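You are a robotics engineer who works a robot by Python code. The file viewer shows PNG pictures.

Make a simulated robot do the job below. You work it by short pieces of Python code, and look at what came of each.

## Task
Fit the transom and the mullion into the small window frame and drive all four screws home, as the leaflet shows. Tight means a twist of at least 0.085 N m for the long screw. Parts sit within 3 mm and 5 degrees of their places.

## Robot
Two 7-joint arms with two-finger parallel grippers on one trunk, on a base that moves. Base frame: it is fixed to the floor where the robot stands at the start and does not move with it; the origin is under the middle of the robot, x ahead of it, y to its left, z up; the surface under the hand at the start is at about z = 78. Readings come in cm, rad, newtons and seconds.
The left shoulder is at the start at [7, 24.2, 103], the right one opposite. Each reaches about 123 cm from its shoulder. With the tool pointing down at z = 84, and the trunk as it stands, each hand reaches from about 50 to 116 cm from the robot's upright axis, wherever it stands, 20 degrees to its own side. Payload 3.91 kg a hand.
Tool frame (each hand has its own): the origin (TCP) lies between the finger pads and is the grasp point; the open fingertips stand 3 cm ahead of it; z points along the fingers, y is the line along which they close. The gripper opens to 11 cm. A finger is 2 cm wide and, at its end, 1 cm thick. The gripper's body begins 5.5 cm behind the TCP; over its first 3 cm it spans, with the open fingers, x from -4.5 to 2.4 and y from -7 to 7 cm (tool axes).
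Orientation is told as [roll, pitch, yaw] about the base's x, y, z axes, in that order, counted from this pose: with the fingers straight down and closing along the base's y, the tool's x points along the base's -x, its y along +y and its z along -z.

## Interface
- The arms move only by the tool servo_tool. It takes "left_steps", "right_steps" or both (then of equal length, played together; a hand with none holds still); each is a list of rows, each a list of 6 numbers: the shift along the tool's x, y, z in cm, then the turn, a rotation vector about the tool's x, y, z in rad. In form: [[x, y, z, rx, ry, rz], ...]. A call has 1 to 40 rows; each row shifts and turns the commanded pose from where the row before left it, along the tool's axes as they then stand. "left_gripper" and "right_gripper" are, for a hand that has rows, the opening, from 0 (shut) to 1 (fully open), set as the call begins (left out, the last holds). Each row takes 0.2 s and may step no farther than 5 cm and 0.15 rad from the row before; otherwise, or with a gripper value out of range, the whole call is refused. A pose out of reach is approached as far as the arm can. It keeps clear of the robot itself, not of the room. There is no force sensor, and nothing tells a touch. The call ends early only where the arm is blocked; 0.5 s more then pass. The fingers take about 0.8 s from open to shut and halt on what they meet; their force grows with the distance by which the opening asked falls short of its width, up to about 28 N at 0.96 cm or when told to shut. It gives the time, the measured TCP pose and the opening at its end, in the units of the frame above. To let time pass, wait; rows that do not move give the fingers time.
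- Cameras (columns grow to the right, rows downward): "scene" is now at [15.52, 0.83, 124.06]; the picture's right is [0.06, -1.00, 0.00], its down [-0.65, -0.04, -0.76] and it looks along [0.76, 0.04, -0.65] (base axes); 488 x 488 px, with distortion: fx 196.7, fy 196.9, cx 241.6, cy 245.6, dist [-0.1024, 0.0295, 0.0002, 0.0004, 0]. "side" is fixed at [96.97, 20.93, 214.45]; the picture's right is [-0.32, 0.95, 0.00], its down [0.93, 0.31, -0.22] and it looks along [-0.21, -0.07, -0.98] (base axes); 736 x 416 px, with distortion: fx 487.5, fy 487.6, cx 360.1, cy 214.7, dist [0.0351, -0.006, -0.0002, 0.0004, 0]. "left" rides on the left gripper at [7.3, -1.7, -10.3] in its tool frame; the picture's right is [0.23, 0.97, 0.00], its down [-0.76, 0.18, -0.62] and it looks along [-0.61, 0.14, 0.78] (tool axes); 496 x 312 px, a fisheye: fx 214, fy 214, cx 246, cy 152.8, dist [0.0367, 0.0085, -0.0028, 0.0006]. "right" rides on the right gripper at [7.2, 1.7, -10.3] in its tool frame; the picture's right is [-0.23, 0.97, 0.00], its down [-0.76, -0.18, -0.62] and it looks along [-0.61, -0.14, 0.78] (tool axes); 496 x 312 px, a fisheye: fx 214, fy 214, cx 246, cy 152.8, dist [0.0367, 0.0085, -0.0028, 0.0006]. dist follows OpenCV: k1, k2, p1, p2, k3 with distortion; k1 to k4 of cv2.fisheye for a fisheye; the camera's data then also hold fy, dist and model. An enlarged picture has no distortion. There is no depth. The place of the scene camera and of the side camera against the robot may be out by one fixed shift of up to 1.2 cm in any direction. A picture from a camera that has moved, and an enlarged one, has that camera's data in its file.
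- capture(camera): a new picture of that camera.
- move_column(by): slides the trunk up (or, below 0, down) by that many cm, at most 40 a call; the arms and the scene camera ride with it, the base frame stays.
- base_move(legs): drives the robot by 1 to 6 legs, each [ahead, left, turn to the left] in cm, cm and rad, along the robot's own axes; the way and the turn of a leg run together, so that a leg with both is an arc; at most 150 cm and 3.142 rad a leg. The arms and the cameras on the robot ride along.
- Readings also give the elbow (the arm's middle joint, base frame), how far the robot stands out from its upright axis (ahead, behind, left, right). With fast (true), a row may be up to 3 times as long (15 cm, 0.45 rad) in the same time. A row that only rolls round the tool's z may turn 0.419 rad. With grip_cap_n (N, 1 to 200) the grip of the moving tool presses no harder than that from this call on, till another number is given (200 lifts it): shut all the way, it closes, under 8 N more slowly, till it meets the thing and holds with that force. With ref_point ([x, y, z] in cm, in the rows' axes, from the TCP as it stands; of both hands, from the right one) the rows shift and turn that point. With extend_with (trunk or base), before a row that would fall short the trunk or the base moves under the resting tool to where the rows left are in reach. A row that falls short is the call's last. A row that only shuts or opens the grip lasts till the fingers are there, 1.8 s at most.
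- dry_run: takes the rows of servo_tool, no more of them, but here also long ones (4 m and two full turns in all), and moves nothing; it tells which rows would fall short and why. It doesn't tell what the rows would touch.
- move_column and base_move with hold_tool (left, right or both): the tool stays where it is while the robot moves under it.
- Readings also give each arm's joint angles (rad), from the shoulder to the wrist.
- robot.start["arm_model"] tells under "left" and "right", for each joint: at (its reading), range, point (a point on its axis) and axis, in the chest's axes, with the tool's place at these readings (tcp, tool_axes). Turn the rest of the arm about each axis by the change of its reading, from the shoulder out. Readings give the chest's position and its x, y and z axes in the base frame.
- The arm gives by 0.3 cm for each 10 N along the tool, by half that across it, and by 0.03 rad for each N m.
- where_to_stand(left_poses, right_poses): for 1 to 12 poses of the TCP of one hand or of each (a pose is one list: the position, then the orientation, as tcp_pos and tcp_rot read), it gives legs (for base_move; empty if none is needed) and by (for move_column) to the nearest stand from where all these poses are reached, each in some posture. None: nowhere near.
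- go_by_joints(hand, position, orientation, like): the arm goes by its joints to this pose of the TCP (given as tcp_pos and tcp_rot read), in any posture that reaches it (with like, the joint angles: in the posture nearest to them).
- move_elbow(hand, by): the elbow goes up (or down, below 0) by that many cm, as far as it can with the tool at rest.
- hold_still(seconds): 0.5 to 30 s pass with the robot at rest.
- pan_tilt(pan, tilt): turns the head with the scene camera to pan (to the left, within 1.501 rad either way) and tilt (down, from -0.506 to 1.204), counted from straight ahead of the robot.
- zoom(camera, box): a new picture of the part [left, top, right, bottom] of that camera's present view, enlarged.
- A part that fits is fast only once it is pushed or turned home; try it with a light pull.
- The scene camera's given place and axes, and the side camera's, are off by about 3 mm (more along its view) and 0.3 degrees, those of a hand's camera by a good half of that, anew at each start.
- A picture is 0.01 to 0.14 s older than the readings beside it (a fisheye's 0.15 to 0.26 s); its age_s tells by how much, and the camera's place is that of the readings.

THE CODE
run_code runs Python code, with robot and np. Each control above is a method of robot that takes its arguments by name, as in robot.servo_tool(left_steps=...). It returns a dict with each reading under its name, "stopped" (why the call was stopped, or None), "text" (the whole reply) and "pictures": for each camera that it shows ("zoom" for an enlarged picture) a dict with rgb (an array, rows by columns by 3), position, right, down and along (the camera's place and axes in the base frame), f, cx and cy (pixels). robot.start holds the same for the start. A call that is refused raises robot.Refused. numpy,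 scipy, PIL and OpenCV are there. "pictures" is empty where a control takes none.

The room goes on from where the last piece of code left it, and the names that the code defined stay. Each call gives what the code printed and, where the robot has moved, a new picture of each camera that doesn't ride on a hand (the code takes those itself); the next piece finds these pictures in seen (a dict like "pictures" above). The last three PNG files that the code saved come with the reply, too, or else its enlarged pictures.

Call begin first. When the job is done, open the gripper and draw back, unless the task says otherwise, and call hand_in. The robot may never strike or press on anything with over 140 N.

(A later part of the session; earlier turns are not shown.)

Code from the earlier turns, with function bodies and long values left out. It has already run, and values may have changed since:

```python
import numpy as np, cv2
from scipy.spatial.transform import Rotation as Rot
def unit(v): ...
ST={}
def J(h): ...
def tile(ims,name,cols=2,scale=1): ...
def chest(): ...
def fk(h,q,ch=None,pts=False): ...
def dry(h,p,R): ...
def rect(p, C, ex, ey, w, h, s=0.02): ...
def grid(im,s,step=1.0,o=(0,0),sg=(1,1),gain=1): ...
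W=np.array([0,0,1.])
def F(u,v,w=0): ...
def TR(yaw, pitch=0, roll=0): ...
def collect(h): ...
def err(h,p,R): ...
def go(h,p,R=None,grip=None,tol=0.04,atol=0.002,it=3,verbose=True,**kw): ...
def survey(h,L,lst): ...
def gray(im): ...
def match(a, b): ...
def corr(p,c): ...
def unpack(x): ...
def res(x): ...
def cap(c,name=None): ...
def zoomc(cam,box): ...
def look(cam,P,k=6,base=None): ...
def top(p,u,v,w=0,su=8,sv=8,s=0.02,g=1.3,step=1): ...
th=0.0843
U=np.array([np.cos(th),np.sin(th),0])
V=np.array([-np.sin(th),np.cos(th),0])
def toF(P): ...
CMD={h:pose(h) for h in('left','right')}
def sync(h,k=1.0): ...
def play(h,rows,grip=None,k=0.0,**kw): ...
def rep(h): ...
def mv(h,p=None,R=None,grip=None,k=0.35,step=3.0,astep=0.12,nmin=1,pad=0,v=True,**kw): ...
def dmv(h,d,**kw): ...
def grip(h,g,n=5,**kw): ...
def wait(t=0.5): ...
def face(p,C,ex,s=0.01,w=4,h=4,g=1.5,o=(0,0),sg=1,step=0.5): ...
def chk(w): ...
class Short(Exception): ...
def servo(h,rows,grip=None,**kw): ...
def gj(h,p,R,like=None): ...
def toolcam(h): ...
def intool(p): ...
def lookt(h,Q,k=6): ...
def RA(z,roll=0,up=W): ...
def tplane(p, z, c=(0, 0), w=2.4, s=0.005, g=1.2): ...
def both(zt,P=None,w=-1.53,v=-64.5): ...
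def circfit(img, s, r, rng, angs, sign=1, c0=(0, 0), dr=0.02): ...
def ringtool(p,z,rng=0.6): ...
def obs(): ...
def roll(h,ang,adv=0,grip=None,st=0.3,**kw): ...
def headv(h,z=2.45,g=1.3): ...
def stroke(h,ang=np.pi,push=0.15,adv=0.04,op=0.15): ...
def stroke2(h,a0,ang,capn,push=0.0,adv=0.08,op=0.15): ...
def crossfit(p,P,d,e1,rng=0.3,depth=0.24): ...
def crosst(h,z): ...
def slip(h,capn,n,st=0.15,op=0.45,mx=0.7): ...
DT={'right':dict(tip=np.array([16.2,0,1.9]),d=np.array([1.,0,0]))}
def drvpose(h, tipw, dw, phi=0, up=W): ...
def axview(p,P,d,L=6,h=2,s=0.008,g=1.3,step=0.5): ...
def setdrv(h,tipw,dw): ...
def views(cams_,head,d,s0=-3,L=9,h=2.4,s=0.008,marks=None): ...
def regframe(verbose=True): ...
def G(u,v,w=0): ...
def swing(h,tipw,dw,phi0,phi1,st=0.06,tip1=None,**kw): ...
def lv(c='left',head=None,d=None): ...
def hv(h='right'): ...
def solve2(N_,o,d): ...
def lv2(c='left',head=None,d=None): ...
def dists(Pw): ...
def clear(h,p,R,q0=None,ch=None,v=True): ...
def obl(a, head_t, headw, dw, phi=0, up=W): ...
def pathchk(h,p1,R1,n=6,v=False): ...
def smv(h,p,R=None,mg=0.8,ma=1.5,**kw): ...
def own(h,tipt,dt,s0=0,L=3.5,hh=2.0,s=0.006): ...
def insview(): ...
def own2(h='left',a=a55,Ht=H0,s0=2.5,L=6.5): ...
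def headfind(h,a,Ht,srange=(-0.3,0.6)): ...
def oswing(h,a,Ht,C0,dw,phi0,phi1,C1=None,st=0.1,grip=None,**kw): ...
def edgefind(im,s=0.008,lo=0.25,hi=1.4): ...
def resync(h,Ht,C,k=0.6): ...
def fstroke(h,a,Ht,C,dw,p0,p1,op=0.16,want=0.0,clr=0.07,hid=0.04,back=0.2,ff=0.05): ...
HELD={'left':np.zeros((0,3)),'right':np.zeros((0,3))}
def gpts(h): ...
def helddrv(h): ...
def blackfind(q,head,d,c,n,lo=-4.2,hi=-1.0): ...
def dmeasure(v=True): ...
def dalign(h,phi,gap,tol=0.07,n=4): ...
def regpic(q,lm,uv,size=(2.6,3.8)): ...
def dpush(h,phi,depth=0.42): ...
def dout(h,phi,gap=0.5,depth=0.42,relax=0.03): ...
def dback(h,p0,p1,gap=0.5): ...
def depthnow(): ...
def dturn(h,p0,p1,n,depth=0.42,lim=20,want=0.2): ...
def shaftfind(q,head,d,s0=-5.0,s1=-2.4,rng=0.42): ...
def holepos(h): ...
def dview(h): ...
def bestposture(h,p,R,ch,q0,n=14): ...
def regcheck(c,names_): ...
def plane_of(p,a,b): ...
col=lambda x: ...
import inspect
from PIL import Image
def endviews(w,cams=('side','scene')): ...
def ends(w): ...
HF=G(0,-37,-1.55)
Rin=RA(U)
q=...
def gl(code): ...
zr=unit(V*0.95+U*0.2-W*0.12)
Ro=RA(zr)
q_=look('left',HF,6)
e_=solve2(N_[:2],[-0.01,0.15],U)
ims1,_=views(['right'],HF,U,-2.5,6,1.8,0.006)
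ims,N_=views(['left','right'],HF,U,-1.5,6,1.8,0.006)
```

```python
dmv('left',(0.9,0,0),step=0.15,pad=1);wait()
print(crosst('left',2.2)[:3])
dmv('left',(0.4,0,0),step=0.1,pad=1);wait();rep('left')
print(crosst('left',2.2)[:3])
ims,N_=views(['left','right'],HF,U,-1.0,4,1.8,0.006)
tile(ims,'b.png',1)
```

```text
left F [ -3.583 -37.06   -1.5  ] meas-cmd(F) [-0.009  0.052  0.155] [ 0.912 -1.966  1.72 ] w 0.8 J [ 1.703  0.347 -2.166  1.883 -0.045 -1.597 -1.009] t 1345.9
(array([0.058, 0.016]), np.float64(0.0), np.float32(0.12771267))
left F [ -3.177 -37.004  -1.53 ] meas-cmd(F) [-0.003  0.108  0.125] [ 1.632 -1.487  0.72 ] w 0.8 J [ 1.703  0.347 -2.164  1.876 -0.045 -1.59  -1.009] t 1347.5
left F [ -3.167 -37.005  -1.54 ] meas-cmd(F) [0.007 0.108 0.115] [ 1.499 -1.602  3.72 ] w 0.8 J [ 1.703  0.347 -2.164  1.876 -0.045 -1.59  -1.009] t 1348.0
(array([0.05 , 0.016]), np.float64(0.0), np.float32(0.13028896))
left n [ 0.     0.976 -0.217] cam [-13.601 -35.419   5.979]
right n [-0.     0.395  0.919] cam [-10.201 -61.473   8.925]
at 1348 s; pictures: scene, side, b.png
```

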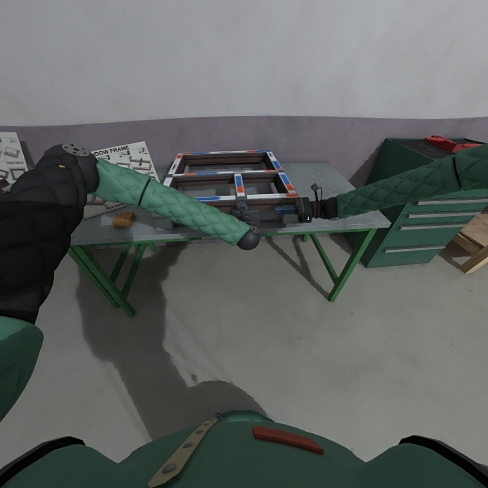

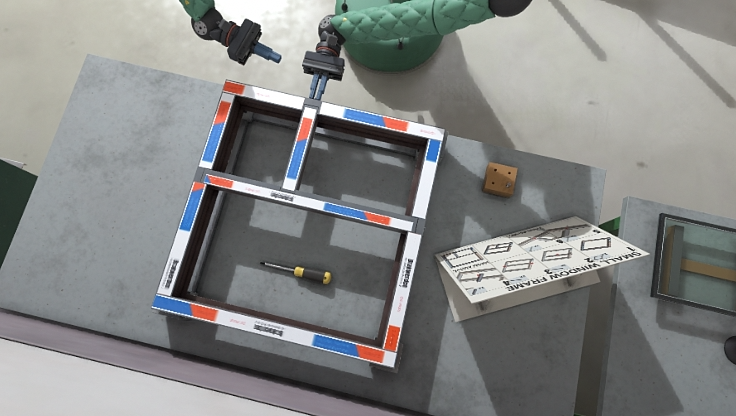

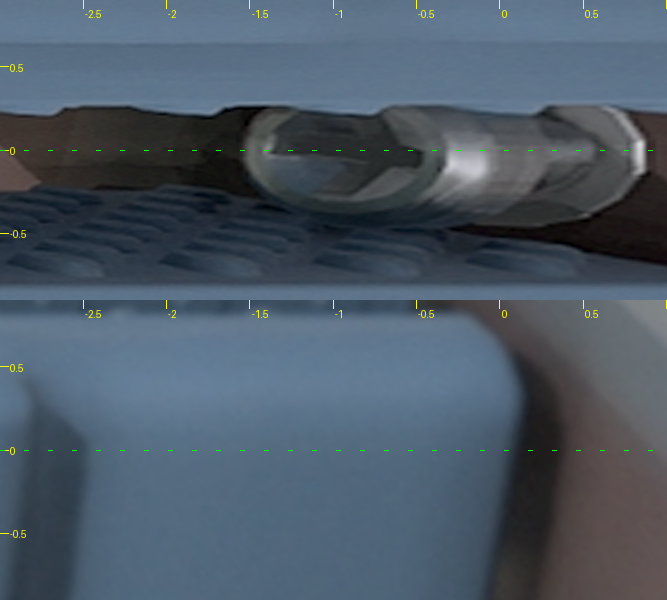

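```python
roll('left',np.pi/2,adv=0.03,st=0.2);wait();rep('left')
ims,N_=views(['right'],HF,U,-1.0,4,1.8,0.006)
play('left',[[0.]*6]*4,0.15)
ims+=views(['right'],HF,U,-1.0,4,1.8,0.006)[0]
c_,a_,sc_,im_=crosst('left',2.2);print(c_,a_,sc_)
tile(ims,'b.png',1);Image.fromarray(im_).save('c.png')
```

```text
left F [ -3.123 -37.079  -1.69 ] meas-cmd(F) [ 0.021  0.034 -0.035] [-0.26  -1.63  -3.484] w 0.8 J [ 1.81   0.271 -2.302  1.876  0.045 -1.587 -2.438] t 1350.6
right n [-0.     0.394  0.919] cam [-10.202 -61.483   8.915]
right n [-0.     0.395  0.919] cam [-10.2   -61.463   8.925]
[-0.034  0.083] 26.999999999999996 -0.06253624
at 1352 s; pictures: scene, side, b.png, c.png
```

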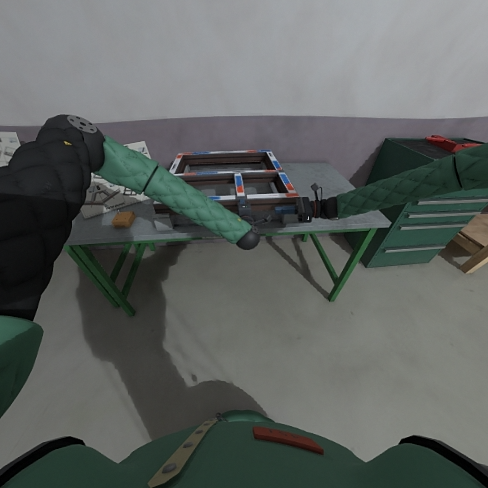

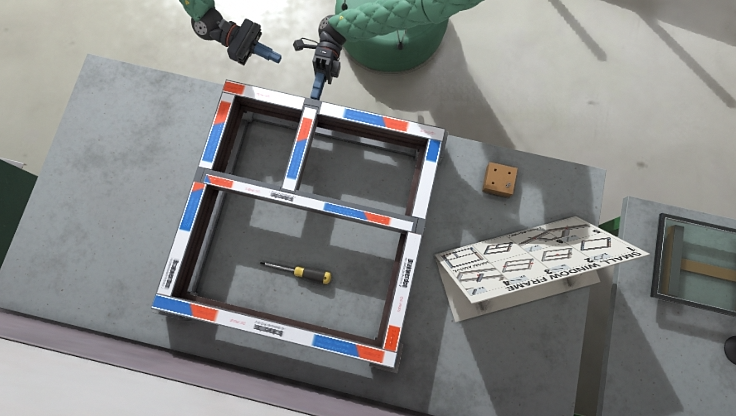

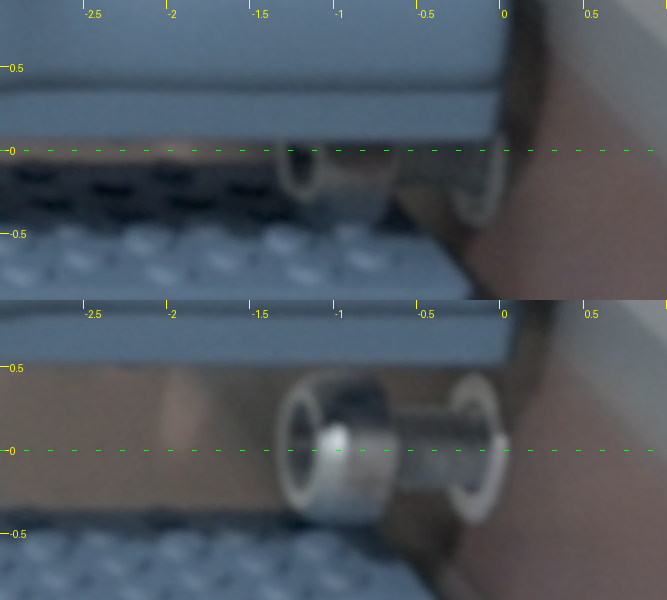

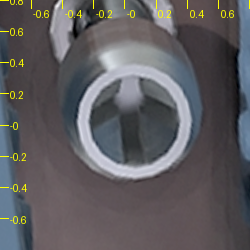

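```python
def fcycle(h,capn,ang=np.pi,adv=0.08,net=0.0):
    roll(h,-ang,adv=-adv+net,st=0.3)
    play(h,[[0.]*6]*6,0,grip_cap_n=capn)
    w0=ST[h+'_grip_width']
    roll(h,ang,adv=adv,st=0.25);play(h,[[0.]*6]*2)
    w1=ST[h+'_grip_width'];e_,a_=err(h,*CMD[h])
    play(h,[[0.]*6]*4,0.15)
    print('w',w0,w1,'lag',np.round(1000*a_@CMD[h][1][:,2],1),end=' ');rep(h)
def rv_(): 
    q=look('right',HF-U*0.5,6);n=unit(np.cross(U,HF-q['position']));n=n if n[2]>0 else -n
    return grid(rect(q,HF-U*0.6,U,-n,2.2,1.4,0.006),0.006,0.5,(-0.6,0),(1,-1),1.6)
ims=[rv_()]
for i in range(3):
    fcycle('left',14);ims.append(rv_())
tile(ims,'b.png',4);Image.fromarray(crosst('left',2.4)[3]).save('c.png')
```

```text
w 0.79 0.78 lag -3.7 left F [ -3.08  -37.053  -1.55 ] meas-cmd(F) [0.063 0.06  0.105] [3.741 1.374 1.519] w 1.64 J [ 1.812  0.272 -2.297  1.878  0.052 -1.588 -2.449] t 1360.9
w 0.8 0.8 lag 0.3 left F [ -3.134 -37.098  -1.55 ] meas-cmd(F) [0.009 0.015 0.105] [ 0.744 -0.629  3.516] w 1.61 J [ 1.805  0.276 -2.292  1.876  0.044 -1.59  -2.452] t 1370.4
w 0.83 0.83 lag -2.7 left F [ -3.103 -36.97   -1.56 ] meas-cmd(F) [0.04  0.142 0.095] [-1.258 -0.628 -3.484] w 1.61 J [ 1.801  0.279 -2.29   1.876  0.035 -1.585 -2.452] t 1380.6
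at 1381 s; pictures: scene, side, b.png, c.png
```

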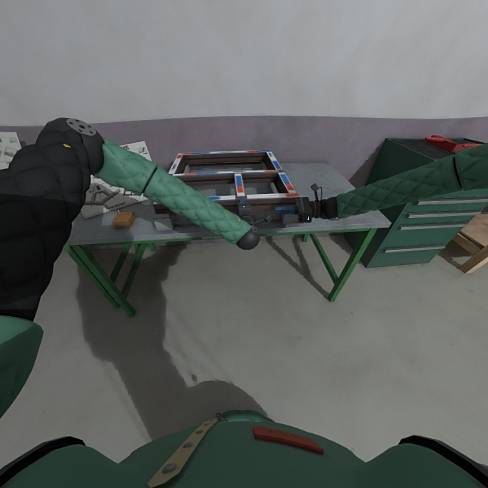

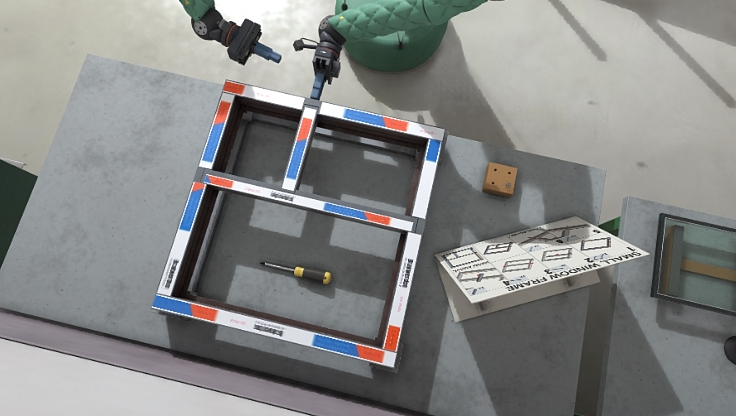

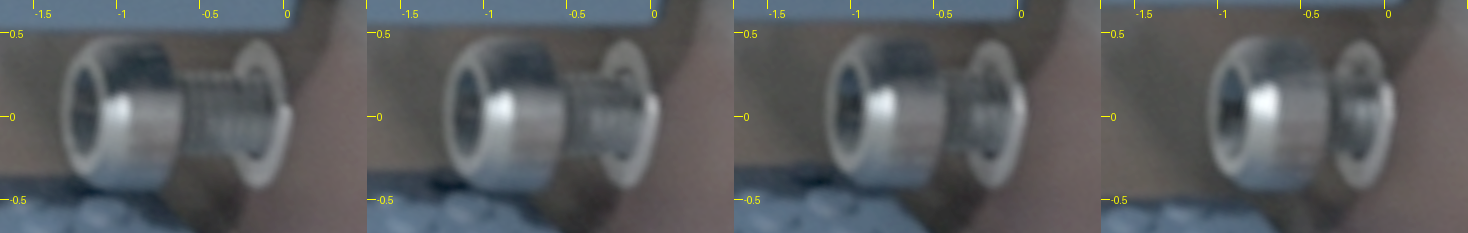

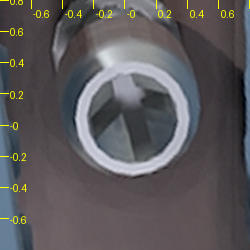

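```python
ims=[rv_()];ims2=[]
for i in range(3):
    fcycle('left',18);ims.append(rv_());ims2.append(crosst('left',2.6)[3])
tile(ims,'b.png',4);tile(ims2,'c.png',3)
```

```text
w 0.79 0.78 lag -4.7 left F [ -3.162 -36.946  -1.57 ] meas-cmd(F) [-0.018  0.167  0.085] [ 4.743 -0.625  1.514] w 1.66 J [ 1.796  0.281 -2.283  1.874  0.037 -1.59  -2.466] t 1390.2
w 0.77 0.77 lag -4.7 left F [ -3.186 -36.994  -1.59 ] meas-cmd(F) [-0.042  0.119  0.065] [ 6.742  2.371 -0.475] w 1.71 J [ 1.796  0.283 -2.283  1.874  0.037 -1.583 -2.468] t 1399.8
w 0.73 0.73 lag -12.7 left F [ -2.975 -36.871  -1.52 ] meas-cmd(F) [0.169 0.242 0.135] [ 7.746 -5.625  0.493] w 1.63 J [ 1.799  0.283 -2.285  1.874  0.031 -1.587 -2.466] t 1409.1
at 1409 s; pictures: scene, side, b.png, c.png
```

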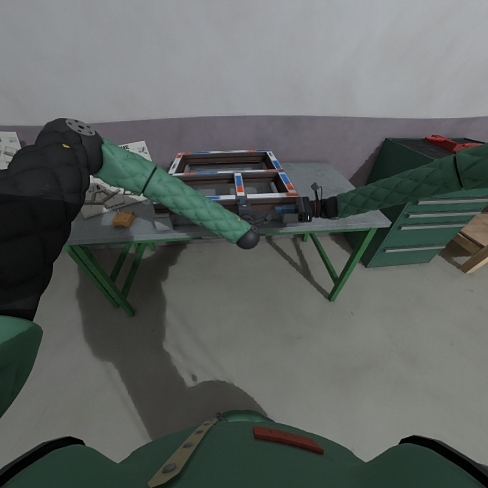

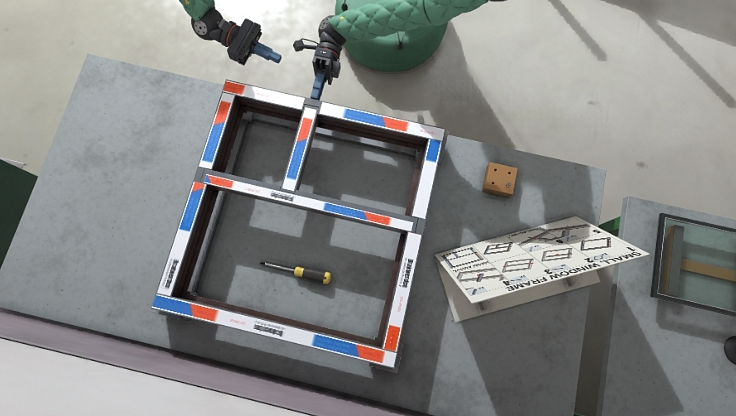

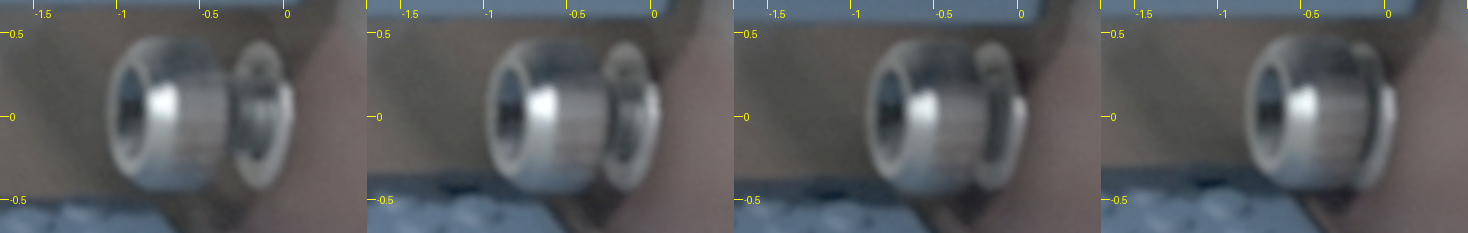

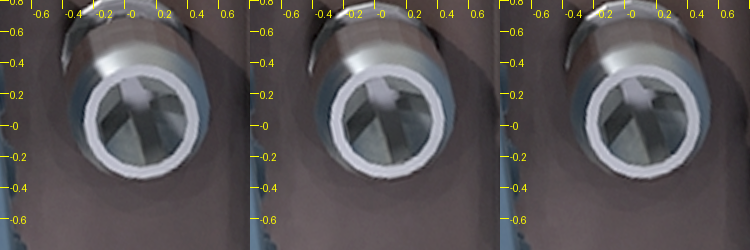

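```python
play('left',[[0,0.07,-0.04,0,0,0]])
ims=[rv_()];ims2=[crosst('left',2.6)[3]]
for i in range(3):
    fcycle('left',20 if i<2 else 200,adv=0.06);ims.append(rv_());ims2.append(crosst('left',2.7)[3])
tile(ims,'b.png',4);tile(ims2,'c.png',4)
```

```text
w 0.77 0.78 lag -7.7 left F [ -3.096 -37.001  -1.64 ] meas-cmd(F) [0.087 0.112 0.085] [ 9.742 -0.634 -1.487] w 1.67 J [ 1.792  0.284 -2.283  1.876  0.03  -1.587 -2.471] t 1418.9
w 0.73 0.02 lag -6.7 left F [ -3.248 -37.018  -1.71 ] meas-cmd(F) [-0.065  0.094  0.015] [ 5.741 -1.635 -2.489] w 1.59 J [ 1.778  0.29  -2.272  1.876  0.014 -1.593 -2.48 ] t 1428.1
w 0.0 0.0 lag -8.7 left F [ -3.431 -37.043  -1.57 ] meas-cmd(F) [-0.247  0.07   0.155] [ 9.747  3.357 -3.467] w 1.58 J [ 1.787  0.293 -2.267  1.883  0.024 -1.587 -2.487] t 1437.3
at 1437 s; pictures: scene, side, b.png, c.png
```

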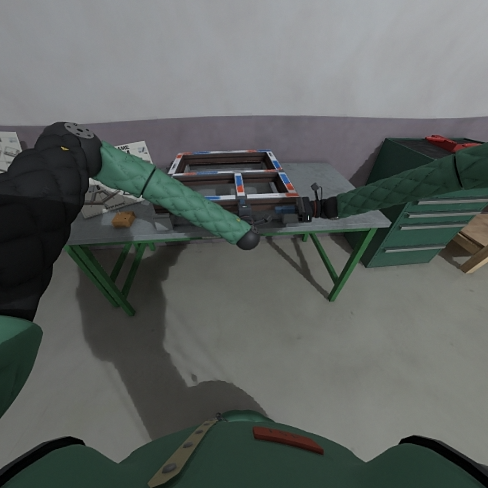

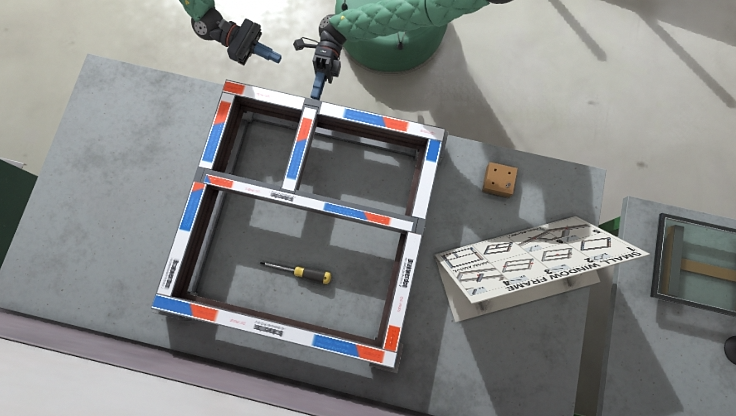

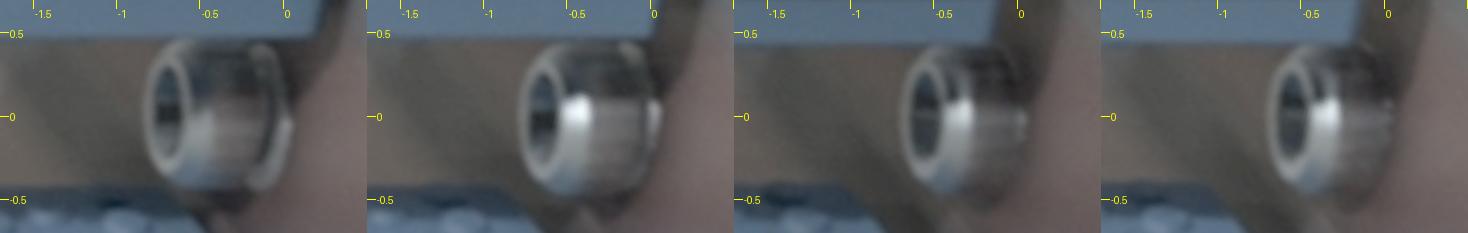

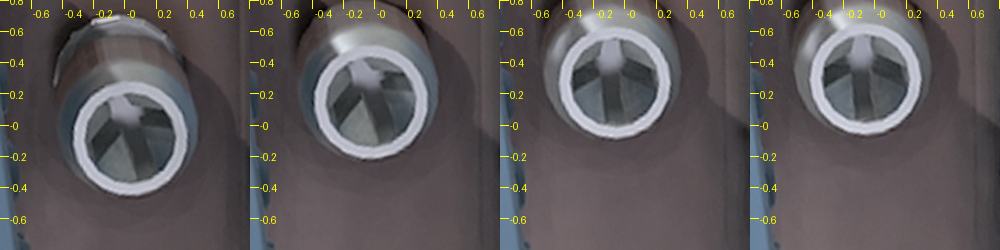

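```python
wait();sync('left');mv('left',HF-U*3.13,Rin@Rot.from_rotvec([0,0,np.pi/2]).as_matrix(),k=0,step=0.2,pad=1);wait();rep('left')
ims=[rv_()];ims2=[crosst('left',2.7)[3]]
roll('left',-np.pi/2,st=0.3);wait();ims2.append(crosst('left',2.7)[3])
play('left',[[0.]*6]*6,0,grip_cap_n=200);print(ST['left_grip_width'])
roll('left',np.pi/2,adv=0.03,st=0.15);play('left',[[0.]*6]*2);print(ST['left_grip_width']);rep('left')
play('left',[[0.]*6]*4,0.15);ims.append(rv_());ims2.append(crosst('left',2.7)[3])
tile(ims,'b.png',4);tile(ims2,'c.png',4)
```

```text
left F [ -2.987 -37.02   -1.6  ] meas-cmd(F) [ 0.044  0.07  -0.05 ] [2.999 0.801 2.905] w 1.58 J [ 1.784  0.291 -2.264  1.873  0.024 -1.587 -2.484] t 1438.8
left F [ -2.988 -37.03   -1.61 ] meas-cmd(F) [ 0.043  0.06  -0.06 ] [2.999 0.801 2.905] w 1.58 J [ 1.784  0.291 -2.264  1.873  0.024 -1.587 -2.484] t 1439.3
0.77
0.77
left F [ -2.986 -37.01   -1.61 ] meas-cmd(F) [ 0.015  0.08  -0.06 ] [ 3.001 -0.19   8.903] w 0.77 J [ 1.773  0.293 -2.257  1.869  0.021 -1.592 -2.487] t 1446.2
at 1447 s; pictures: scene, side, b.png, c.png
```

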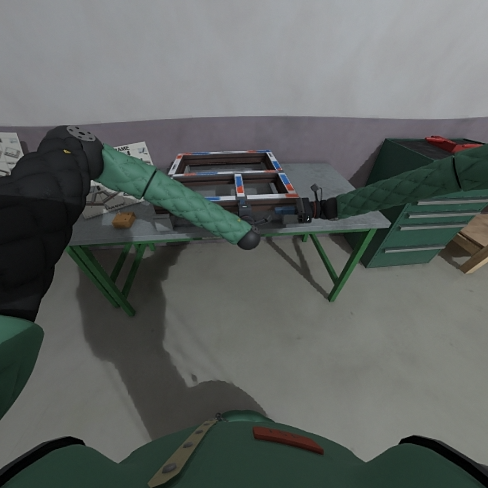

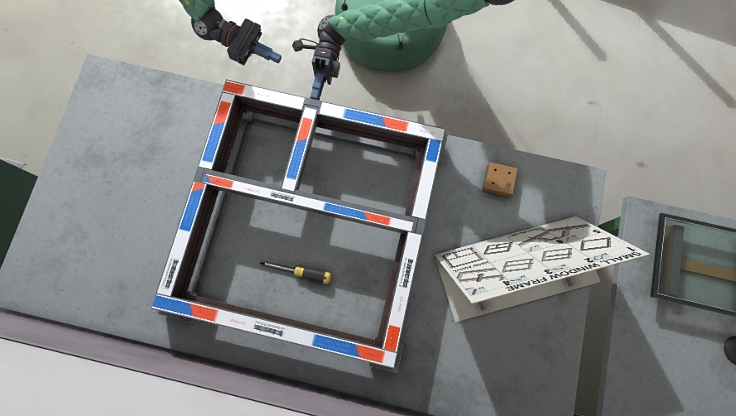

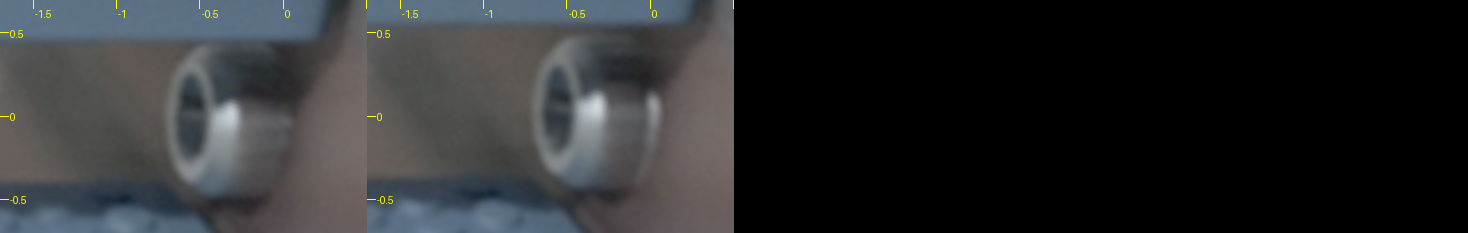

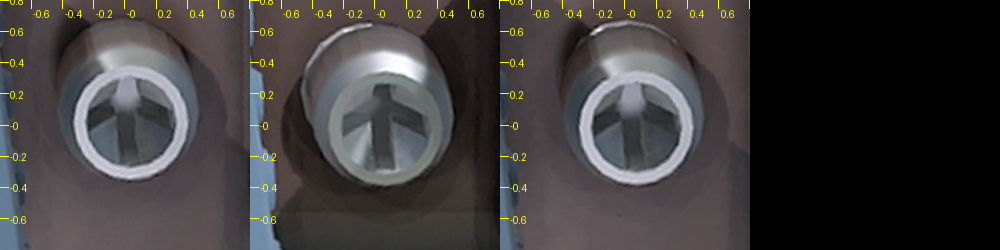

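```python
ims=[rv_()];ims2=[]
for i in range(3):
    fcycle('left',200,ang=np.pi/3,adv=0.02);ims.append(rv_());c_,a_,sc_,im_=crosst('left',2.7);ims2.append(im_);print(c_,a_,sc_)
tile(ims,'b.png',4);tile(ims2,'c.png',4)
```

```text
w 0.74 0.74 lag -2.0 left F [ -2.995 -36.99   -1.57 ] meas-cmd(F) [ 0.007  0.101 -0.02 ] [ 3.014 -4.193  6.897] w 1.68 J [ 1.765  0.302 -2.244  1.869  0.01  -1.592 -2.503] t 1453.4
[-0.058  0.05 ] -40.0 -0.098659635
w 0.74 0.74 lag -1.0 left F [ -3.045 -37.106  -1.49 ] meas-cmd(F) [-0.043 -0.015  0.06 ] [ 5.001 -0.189  5.903] w 1.65 J [ 1.763  0.302 -2.246  1.871  0.009 -1.593 -2.501] t 1459.5
[0.1   0.067] 35.0 0.001866281
w 0.78 0.78 lag -1.0 left F [ -2.957 -37.023  -1.7  ] meas-cmd(F) [ 0.044  0.068 -0.15 ] [ 1.018 -7.201  4.9  ] w 1.65 J [ 1.733  0.311 -2.229  1.862 -0.019 -1.599 -2.517] t 1465.7
[0.025 0.058] 14.999999999999998 -0.10903481
at 1466 s; pictures: scene, side, b.png, c.png
```

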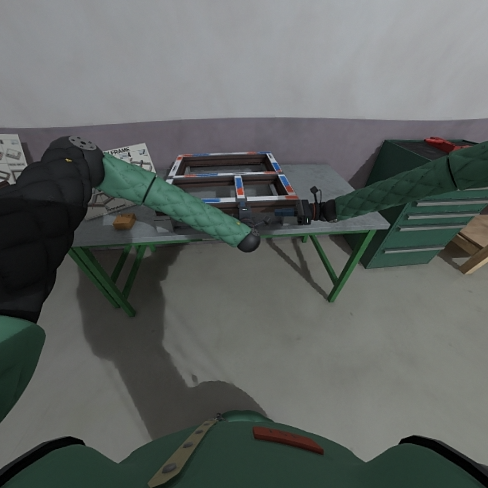

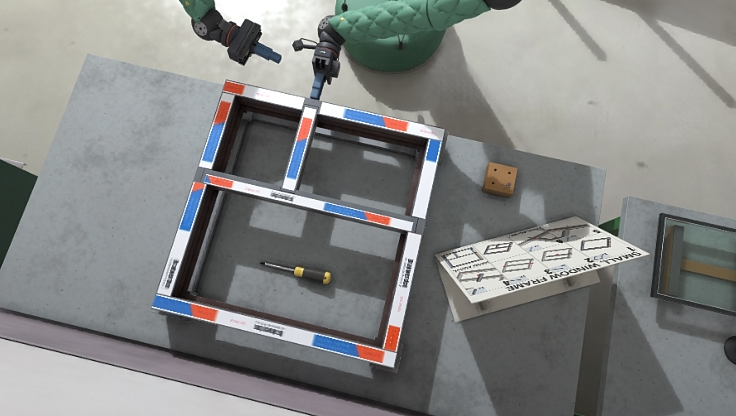

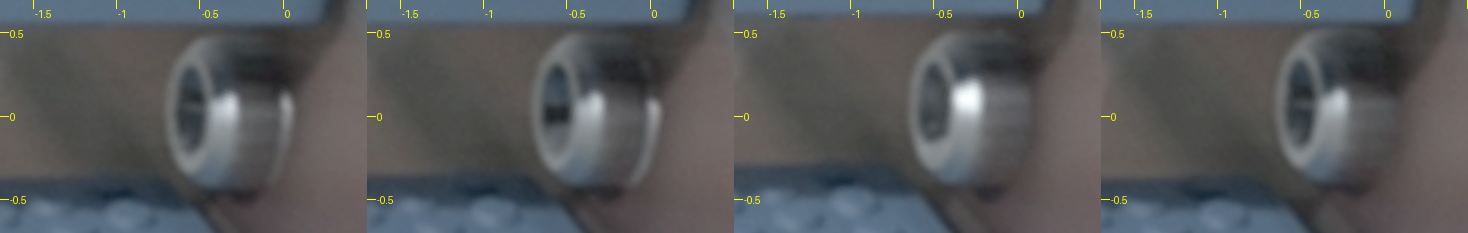

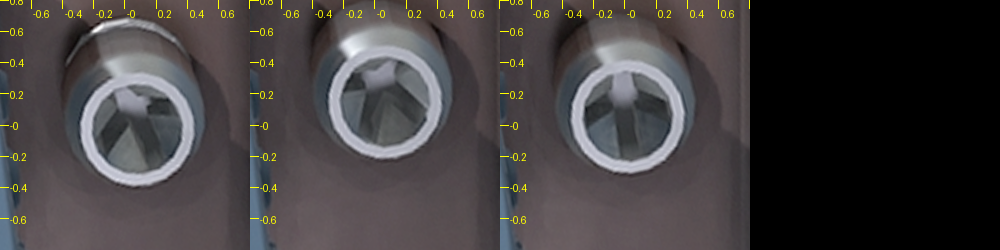

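```python
ims=[rv_()];ims2=[]
for i in range(3):
    fcycle('left',200,ang=np.pi/3,adv=0.02);ims.append(rv_());c_,a_,sc_,im_=crosst('left',2.75);ims2.append(im_)
tile(ims,'b.png',4);tile(ims2,'c.png',4)
regframe()
```

```text
w 0.75 0.74 lag -2.0 left F [ -3.125 -37.109  -1.55 ] meas-cmd(F) [-0.124 -0.018  0.   ] [ 2.005 -1.196  7.902] w 1.65 J [ 1.738  0.312 -2.225  1.866 -0.009 -1.595 -2.52 ] t 1471.9
w 0.78 0.75 lag -6.0 left F [ -3.149 -37.037  -1.63 ] meas-cmd(F) [-0.148  0.054 -0.08 ] [ 4.    -3.204 -0.103] w 1.64 J [ 1.754  0.318 -2.224  1.878 -0.005 -1.59  -2.527] t 1477.9
w 0.77 0.03 lag -5.0 left F [ -3.311 -37.053  -1.5  ] meas-cmd(F) [-0.31   0.037  0.05 ] [-2.979 -5.215  7.911] w 1.6 J [ 1.745  0.319 -2.217  1.878 -0.009 -1.599 -2.527] t 1484.3
frame shift [ 0.096 -0.092  0.   ] 10 0.04237819836250521
at 1484 s; pictures: scene, side, b.png, c.png
```

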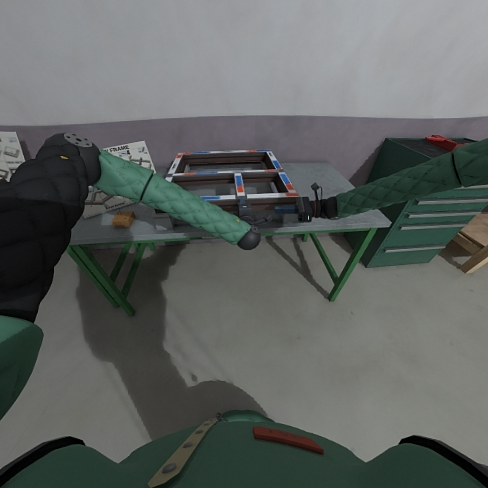

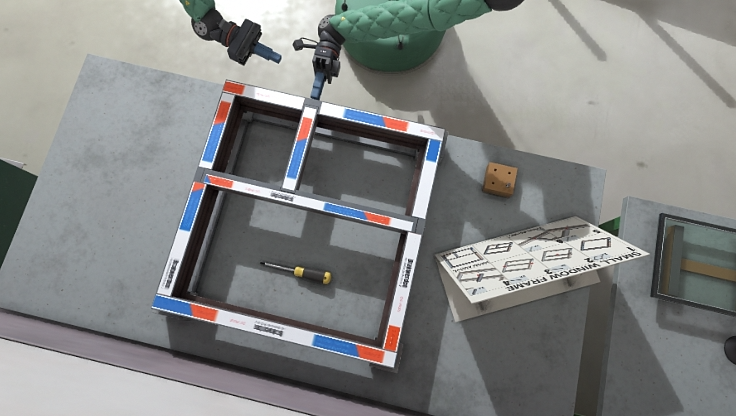

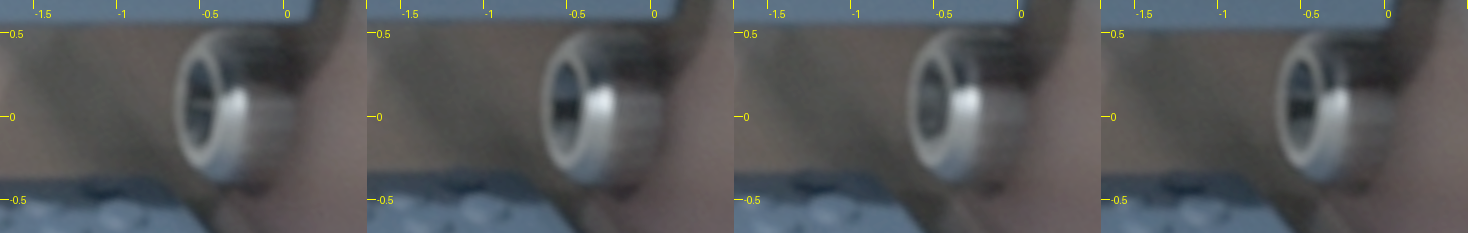

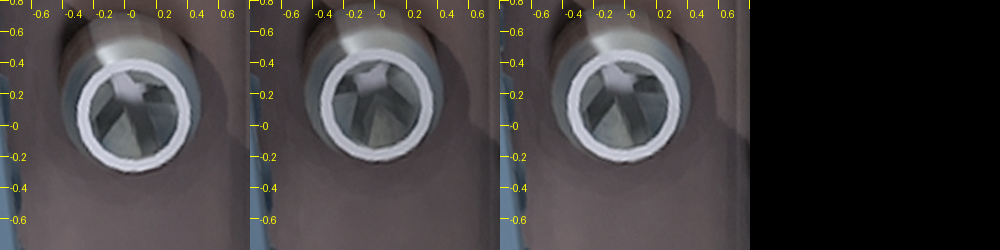

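```python
def rehome():
    wait();sync('left');mv('left',HF-U*3.1,Rin@Rot.from_rotvec([0,0,np.pi/2]).as_matrix(),k=0,step=0.2,pad=1,v=False);wait()
ims=[];ims2=[]
for i in range(3):
    rehome();fcycle('left',200,ang=np.pi/3,adv=0.02);ims.append(rv_());c_,a_,sc_,im_=crosst('left',2.75);ims2.append(im_)
tile(ims,'b.png',4);tile(ims2,'c.png',4)
ims=[top(look('side',F(u_,-37.1,0),6),u_,-37.1,0,su=6,sv=6,s=0.015) for u_ in(2,27.3)];tile(ims,'d.png',2)
```

```text
w 0.77 0.76 lag -3.0 left F [ -2.919 -37.157  -1.67 ] meas-cmd(F) [ 0.083 -0.066 -0.12 ] [ 1.999 -0.213 -9.097] w 1.67 J [ 1.752  0.323 -2.217  1.876 -0.01  -1.576 -2.531] t 1492.4
w 0.76 0.72 lag -10.0 left F [ -3.101 -36.941  -1.54 ] meas-cmd(F) [-0.099  0.15   0.01 ] [1.988 4.801 4.908] w 1.66 J [ 1.733  0.326 -2.206  1.871 -0.014 -1.587 -2.541] t 1500.6
w 0.76 0.77 lag -0.0 left F [ -2.963 -37.093  -1.54 ] meas-cmd(F) [ 0.038 -0.002  0.01 ] [2.    0.797 0.904] w 1.65 J [ 1.716  0.326 -2.199  1.864 -0.031 -1.588 -2.545] t 1508.3
at 1508 s; pictures: scene, side, b.png, c.png, d.png
```

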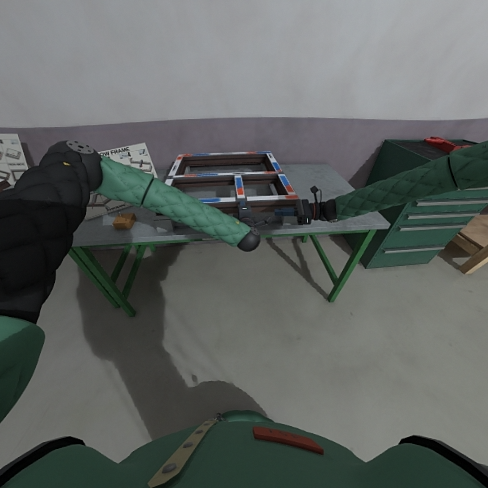

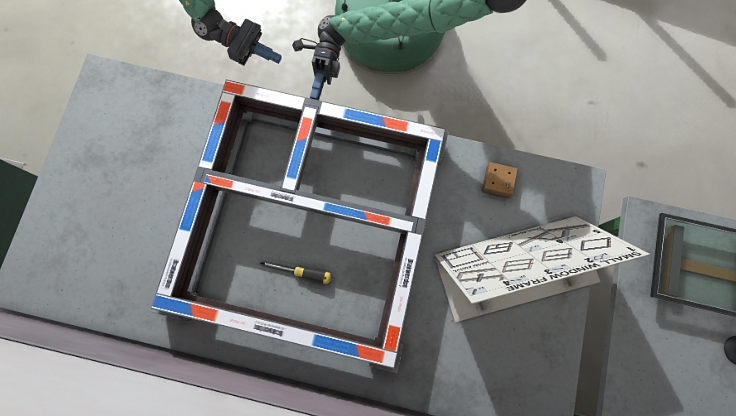

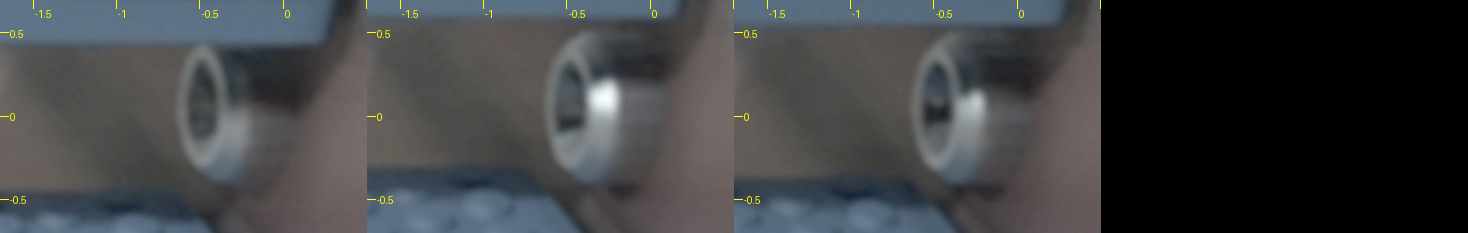

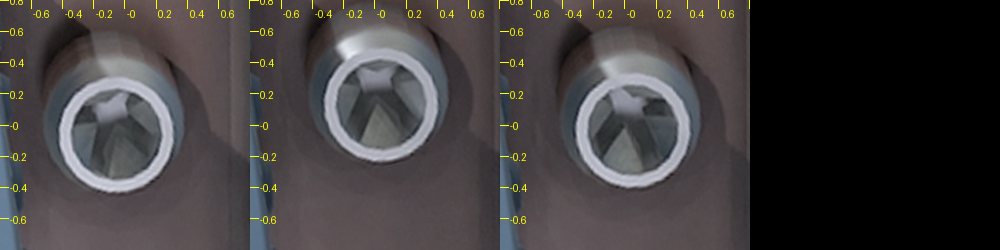

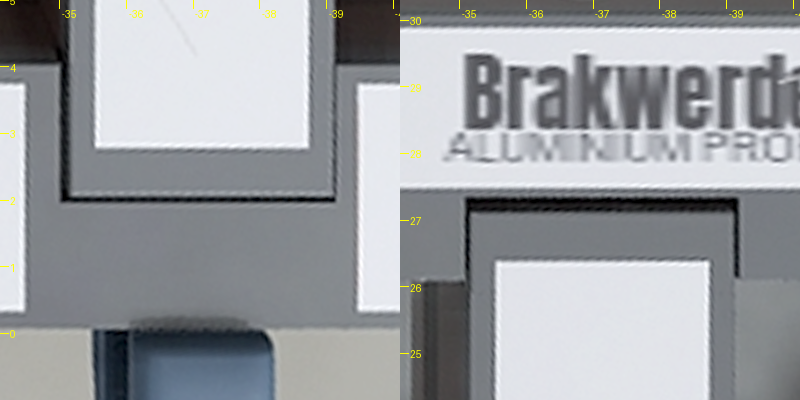

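```python
HELD['left']=np.zeros((0,3))
wait();sync('left')
dmv('left',(-6,0,0),step=1.5)
smv('left',HF-U*9+W*2,Rin)
Rlo=RA(unit(-V*0.95-W*0.28))
smv('left',F(-14,-16,16),RA(unit(-V*0.7+U*0.4-W*0.6)))
smv('right',F(-14,-62,18),TR(th-np.pi/2,0.6))
for h_ in('left','right'): print(h_,[np.round(j['range'],2).tolist() for j in robot.start['arm_model'][h_]['joints']] if 'joints' in robot.start['arm_model'][h_] else robot.start['arm_model'][h_].keys())
print(ST['right_elbow'],ST['left_elbow'])
q=look('side',F(46,-31,-11.2),4);Image.fromarray(top(q,46,-31,-11.15,su=10,sv=26,s=0.02)).save('b.png')
```

```text
left F [ -9.029 -37.142  -1.45 ] meas-cmd(F) [-0.066 -0.049  0.09 ] [0. 0. 0.] w 1.65 J [ 1.712  0.33  -2.197  1.984 -0.035 -1.707 -2.55 ] t 1510.0
path: ik 0.00 hand 11.0 arm 21.0
left F [ -8.913 -37.082   0.33 ] meas-cmd(F) [-0.012  0.009 -0.12 ] [-4.256 -2.212  2.293] w 1.65 J [ 1.332  0.489 -1.723  2.    -0.307 -1.635 -1.417] t 1513.2
path: ik 1.85 hand 14.4 arm 23.3
NOT MOVED left hand would fall short: row 1 (row 1: joint 7 at its end (1 is at the shoulder); short by 1.0 cm and 0.052 rad; another posture of the arm reaches the last pose; with extend_with the robot looks for a place from which the rows are in reach)
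Traceback (most recent call last):
  File "code158", line 6, in <module>
    smv('left',F(-14,-16,16),RA(unit(-V*0.7+U*0.4-W*0.6)))
    ~~~^^^^^^^^^^^^^^^^^^^^^^^^^^^^^^^^^^^^^^^^^^^^^^^^^^^
  File "code72", line 11, in smv
    if g<mg or a<ma or t!='every row is in reach': print('NOT MOVED',t);raise Short()
                                                                        ^^^^^^^^^^^^^
Short
at 1513 s; pictures: scene, side
```

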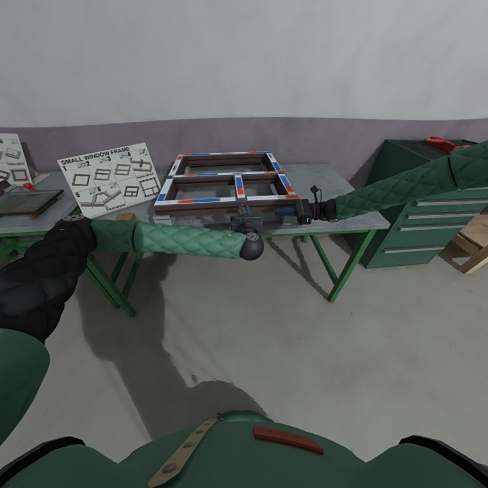

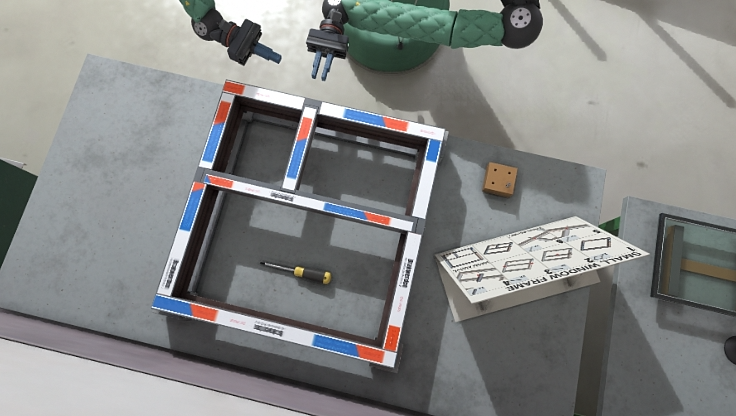

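```python
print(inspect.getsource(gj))
print({k_:(type(v_)) for k_,v_ in robot.start['arm_model']['left'].items()})
print([np.round(j['range'],2).tolist() for j in robot.start['arm_model']['left']['joints']],[np.round(j['range'],2).tolist() for j in robot.start['arm_model']['right']['joints']])
cc_,Rc_=chest();ch20=(cc_+np.array([20,0,0.]),Rc_)
ql,e_,g_,a_=clear('left',F(-4,-24,5),Rlo,np.array([1.8,1.0,-1.9,2.1,0.0,0.7,-1.6]),ch20)
print(fk('left',ql,ch20,pts=True)[2][3])
print(J('right'),ST['right_elbow'])
```

```text
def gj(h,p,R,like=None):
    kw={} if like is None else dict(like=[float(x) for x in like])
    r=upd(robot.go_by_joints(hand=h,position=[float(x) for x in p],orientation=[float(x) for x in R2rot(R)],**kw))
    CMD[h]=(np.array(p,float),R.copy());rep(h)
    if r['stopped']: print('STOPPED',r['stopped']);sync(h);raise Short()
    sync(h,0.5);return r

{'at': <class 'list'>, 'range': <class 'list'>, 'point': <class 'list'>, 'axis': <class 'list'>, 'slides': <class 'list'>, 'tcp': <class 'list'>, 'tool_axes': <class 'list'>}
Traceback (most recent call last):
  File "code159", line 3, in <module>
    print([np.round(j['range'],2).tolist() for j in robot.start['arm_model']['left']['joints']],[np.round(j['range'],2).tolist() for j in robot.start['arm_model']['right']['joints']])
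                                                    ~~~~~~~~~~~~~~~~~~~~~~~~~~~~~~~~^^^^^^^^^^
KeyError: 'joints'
at 1513 s; pictures: none, as the robot has not moved
```

```python
for h_ in('left','right'): print(np.round(robot.start['arm_model'][h_]['range'],2).tolist())
cc_,Rc_=chest();ch20=(cc_+np.array([20,0,0.]),Rc_)
ql,e_,g_,a_=clear('left',F(-4,-24,5),Rlo,np.array([1.8,1.0,-1.9,2.1,0.0,0.7,-1.6]),ch20)
print(fk('left',ql,ch20,pts=True)[2][3])
print(J('right'),ST['right_elbow'])
DT['right']=dict(tip=np.array([-15.75,0,3.05]),d=unit(np.array([-1,0,0.075])))
for nm,q0_ in(('cur',J('right')),('old',np.array([2.2,1.15,-1.9,1.9,-1.3,1.6,-0.9]))):
    print(nm);q=q0_
    q,*_=clear('right',F(46,-26,10),TR(th-np.pi/2),q,ch20);q,*_=clear('right',F(46,-26,-9.3),TR(th-np.pi/2),q,ch20);print(fk('right',q,ch20,pts=True)[2][3])
    for ph in(0,-0.7,0,0.7):
        q,*_=clear('right',*drvpose('right',HF-U*0.4,U,ph),q,ch20)
```

```text
[[-1.15, 2.97], [-0.4, 2.57], [-2.57, 2.57], [0.03, 2.51], [-2.86, 2.86], [-2.01, 2.01], [-3.0, 3.0]]
[[-1.15, 2.97], [-0.4, 2.57], [-2.57, 2.57], [0.03, 2.51], [-2.86, 2.86], [-2.01, 2.01], [-3.0, 3.0]]
q [ 1.752  1.084 -2.029  2.152 -0.127  0.41  -1.662] e0.00 hand front 2.2 arm front 5.6
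[ 10.419  60.597 116.388]
[-1.136  2.443  0.543  1.744  0.887  0.876 -2.499] [2.38, -66.95, 127.86]
cur
q [-1.122  2.536  1.11   1.609 -1.258  0.84  -0.747] e37.32 hand back 17.0 arm right 26.5
q [-1.122  2.536  0.92   1.686 -1.288  0.658 -0.724] e42.03 hand back 6.9 arm right 15.9
[ 25.297 -62.536 130.453]
q [-1.122  2.536  1.079  2.353 -1.543  1.096 -1.556] e4.19 hand front 13.6 arm front 21.9
q [-1.122  2.536  1.121  2.369 -1.534  1.604 -1.598] e16.18 hand front 12.2 arm front 23.7
q [-1.122  2.536  1.079  2.353 -1.543  1.096 -1.556] e4.19 hand front 13.6 arm front 21.9
q [-1.122  2.393  0.891  2.372 -1.565  0.391 -1.702] e0.00 hand front 12.2 arm front 17.3
old
q [ 1.641 -0.282 -1.574  0.143 -1.552  1.501 -1.226] e7.49 hand back 17.0 arm front 18.7
q [ 1.459 -0.28  -1.629  0.143 -1.574  1.324 -1.224] e7.85 hand back 6.9 arm transom 5.2
[ 33.184 -15.515 106.718]
q [ 2.112  0.431 -2.172  2.308 -1.493  1.005 -1.497] e0.00 hand front 13.6 arm front 20.6
q [ 2.171  0.029 -2.253  2.151 -1.276  1.453 -1.475] e0.00 hand front 12.2 arm front 17.3
q [ 2.091  0.444 -2.15   2.308 -1.503  1.03  -1.495] e0.00 hand front 13.6 arm front 20.6
q [ 1.856  0.826 -2.064  2.372 -1.607  0.539 -1.706] e0.00 hand front 12.2 arm front 17.3
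at 1513 s; pictures: none, as the robot has not moved
```

```python
smv('left',F(-26,-18,8),Rin)
pL=F(-30,-8,16);RL=RA(unit(-V*0.75+U*0.3-W*0.55))
ql,e_,g_,a_=clear('left',pL,RL,np.array([1.8,1.0,-1.9,2.1,0.0,0.7,-1.6]))
gj('left',pL,RL,ql)
smv('right',F(-26,-74,14),CMD['right'][1])
pR=F(-26,-74,22);RR=TR(th-np.pi/2)
qr,e_,g_,a_=clear('right',pR,RR,np.array([2.2,1.15,-1.9,1.9,-1.3,1.6,-0.9]))
gj('right',pR,RR,qr)
print(ST['left_elbow'],ST['right_elbow'])
```

```text
path: ik 2.34 hand 16.5 arm 24.6
NOT MOVED left hand would fall short: row 1 (row 1: joint 4 at its end (1 is at the shoulder); short by 1.0 cm and 0.0 rad; the last pose is in reach with the trunk moved by 5.0 cm; with extend_with the robot looks for a place from which the rows are in reach)
Traceback (most recent call last):
  File "code161", line 1, in <module>
    smv('left',F(-26,-18,8),Rin)
    ~~~^^^^^^^^^^^^^^^^^^^^^^^^^
  File "code72", line 11, in smv
    if g<mg or a<ma or t!='every row is in reach': print('NOT MOVED',t);raise Short()
                                                                        ^^^^^^^^^^^^^
Short
at 1513 s; pictures: scene, side
```

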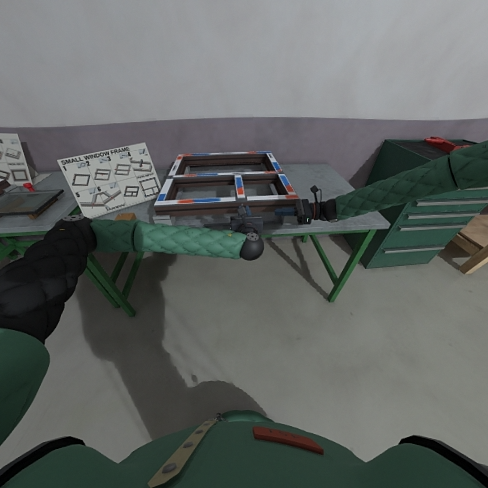

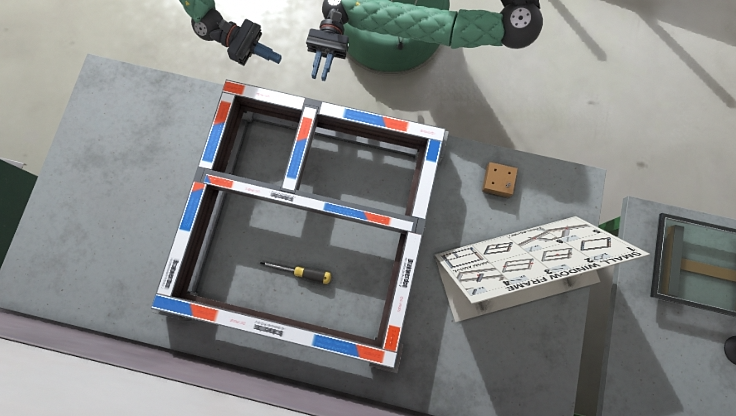

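```python
smv('left',F(-14,-24,18),Rin)
pL=F(-22,-8,20);RL=RA(unit(-V*0.75+U*0.3-W*0.55))
ql,e_,g_,a_=clear('left',pL,RL,np.array([1.8,1.0,-1.9,2.1,0.0,0.7,-1.6]))
gj('left',pL,RL,ql)
smv('right',F(-26,-70,14),CMD['right'][1])
pR=F(-26,-74,22);RR=TR(th-np.pi/2)
qr,e_,g_,a_=clear('right',pR,RR,np.array([2.2,1.15,-1.9,1.9,-1.3,1.6,-0.9]))
gj('right',pR,RR,qr)
print(ST['left_elbow'],ST['right_elbow'])
```

```text
path: ik 0.00 hand 15.2 arm 23.4
left F [-14.072 -24.141  18.04 ] meas-cmd(F) [-0.072 -0.141  0.04 ] [-3.611 -3.157  2.293] w 1.65 J [ 1.524  0.78  -1.573  2.32  -0.059 -1.621 -1.564] t 1515.2
q [ 2.252  1.322 -2.115  2.207 -1.003  0.651 -0.452] e0.00 hand front 26.6 arm front 36.5
left F [-22.046  -8.053  19.98 ] meas-cmd(F) [-0.046 -0.053 -0.02 ] [-0.087 -2.454 -4.295] w 1.65 J [ 2.187  1.339 -2.028  2.227 -1.045  0.667 -0.415] t 1519.9
path: ik 0.00 hand 6.9 arm 15.0
right F [-26.105 -70.101  13.95 ] meas-cmd(F) [-0.105 -0.101 -0.05 ] [ 3.038 -0.09   0.97 ] w 0.0 J [-0.483  2.122  0.059  1.995  0.576  1.012 -2.227] t 1523.1
q [ 2.193  1.145 -1.929  1.971 -1.26   1.676 -0.856] e0.00 hand front 34.8 arm front 44.5
right F [-26.051 -73.98   22.05 ] meas-cmd(F) [-0.051  0.02   0.05 ] [2.997 1.008 5.498] w 0.0 J [ 2.241  1.157 -1.969  1.991 -1.248  1.663 -0.86 ] t 1534.4
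[-23.99, 66.38, 119.78] [-17.07, -82.1, 126.63]
at 1534 s; pictures: scene, side
```

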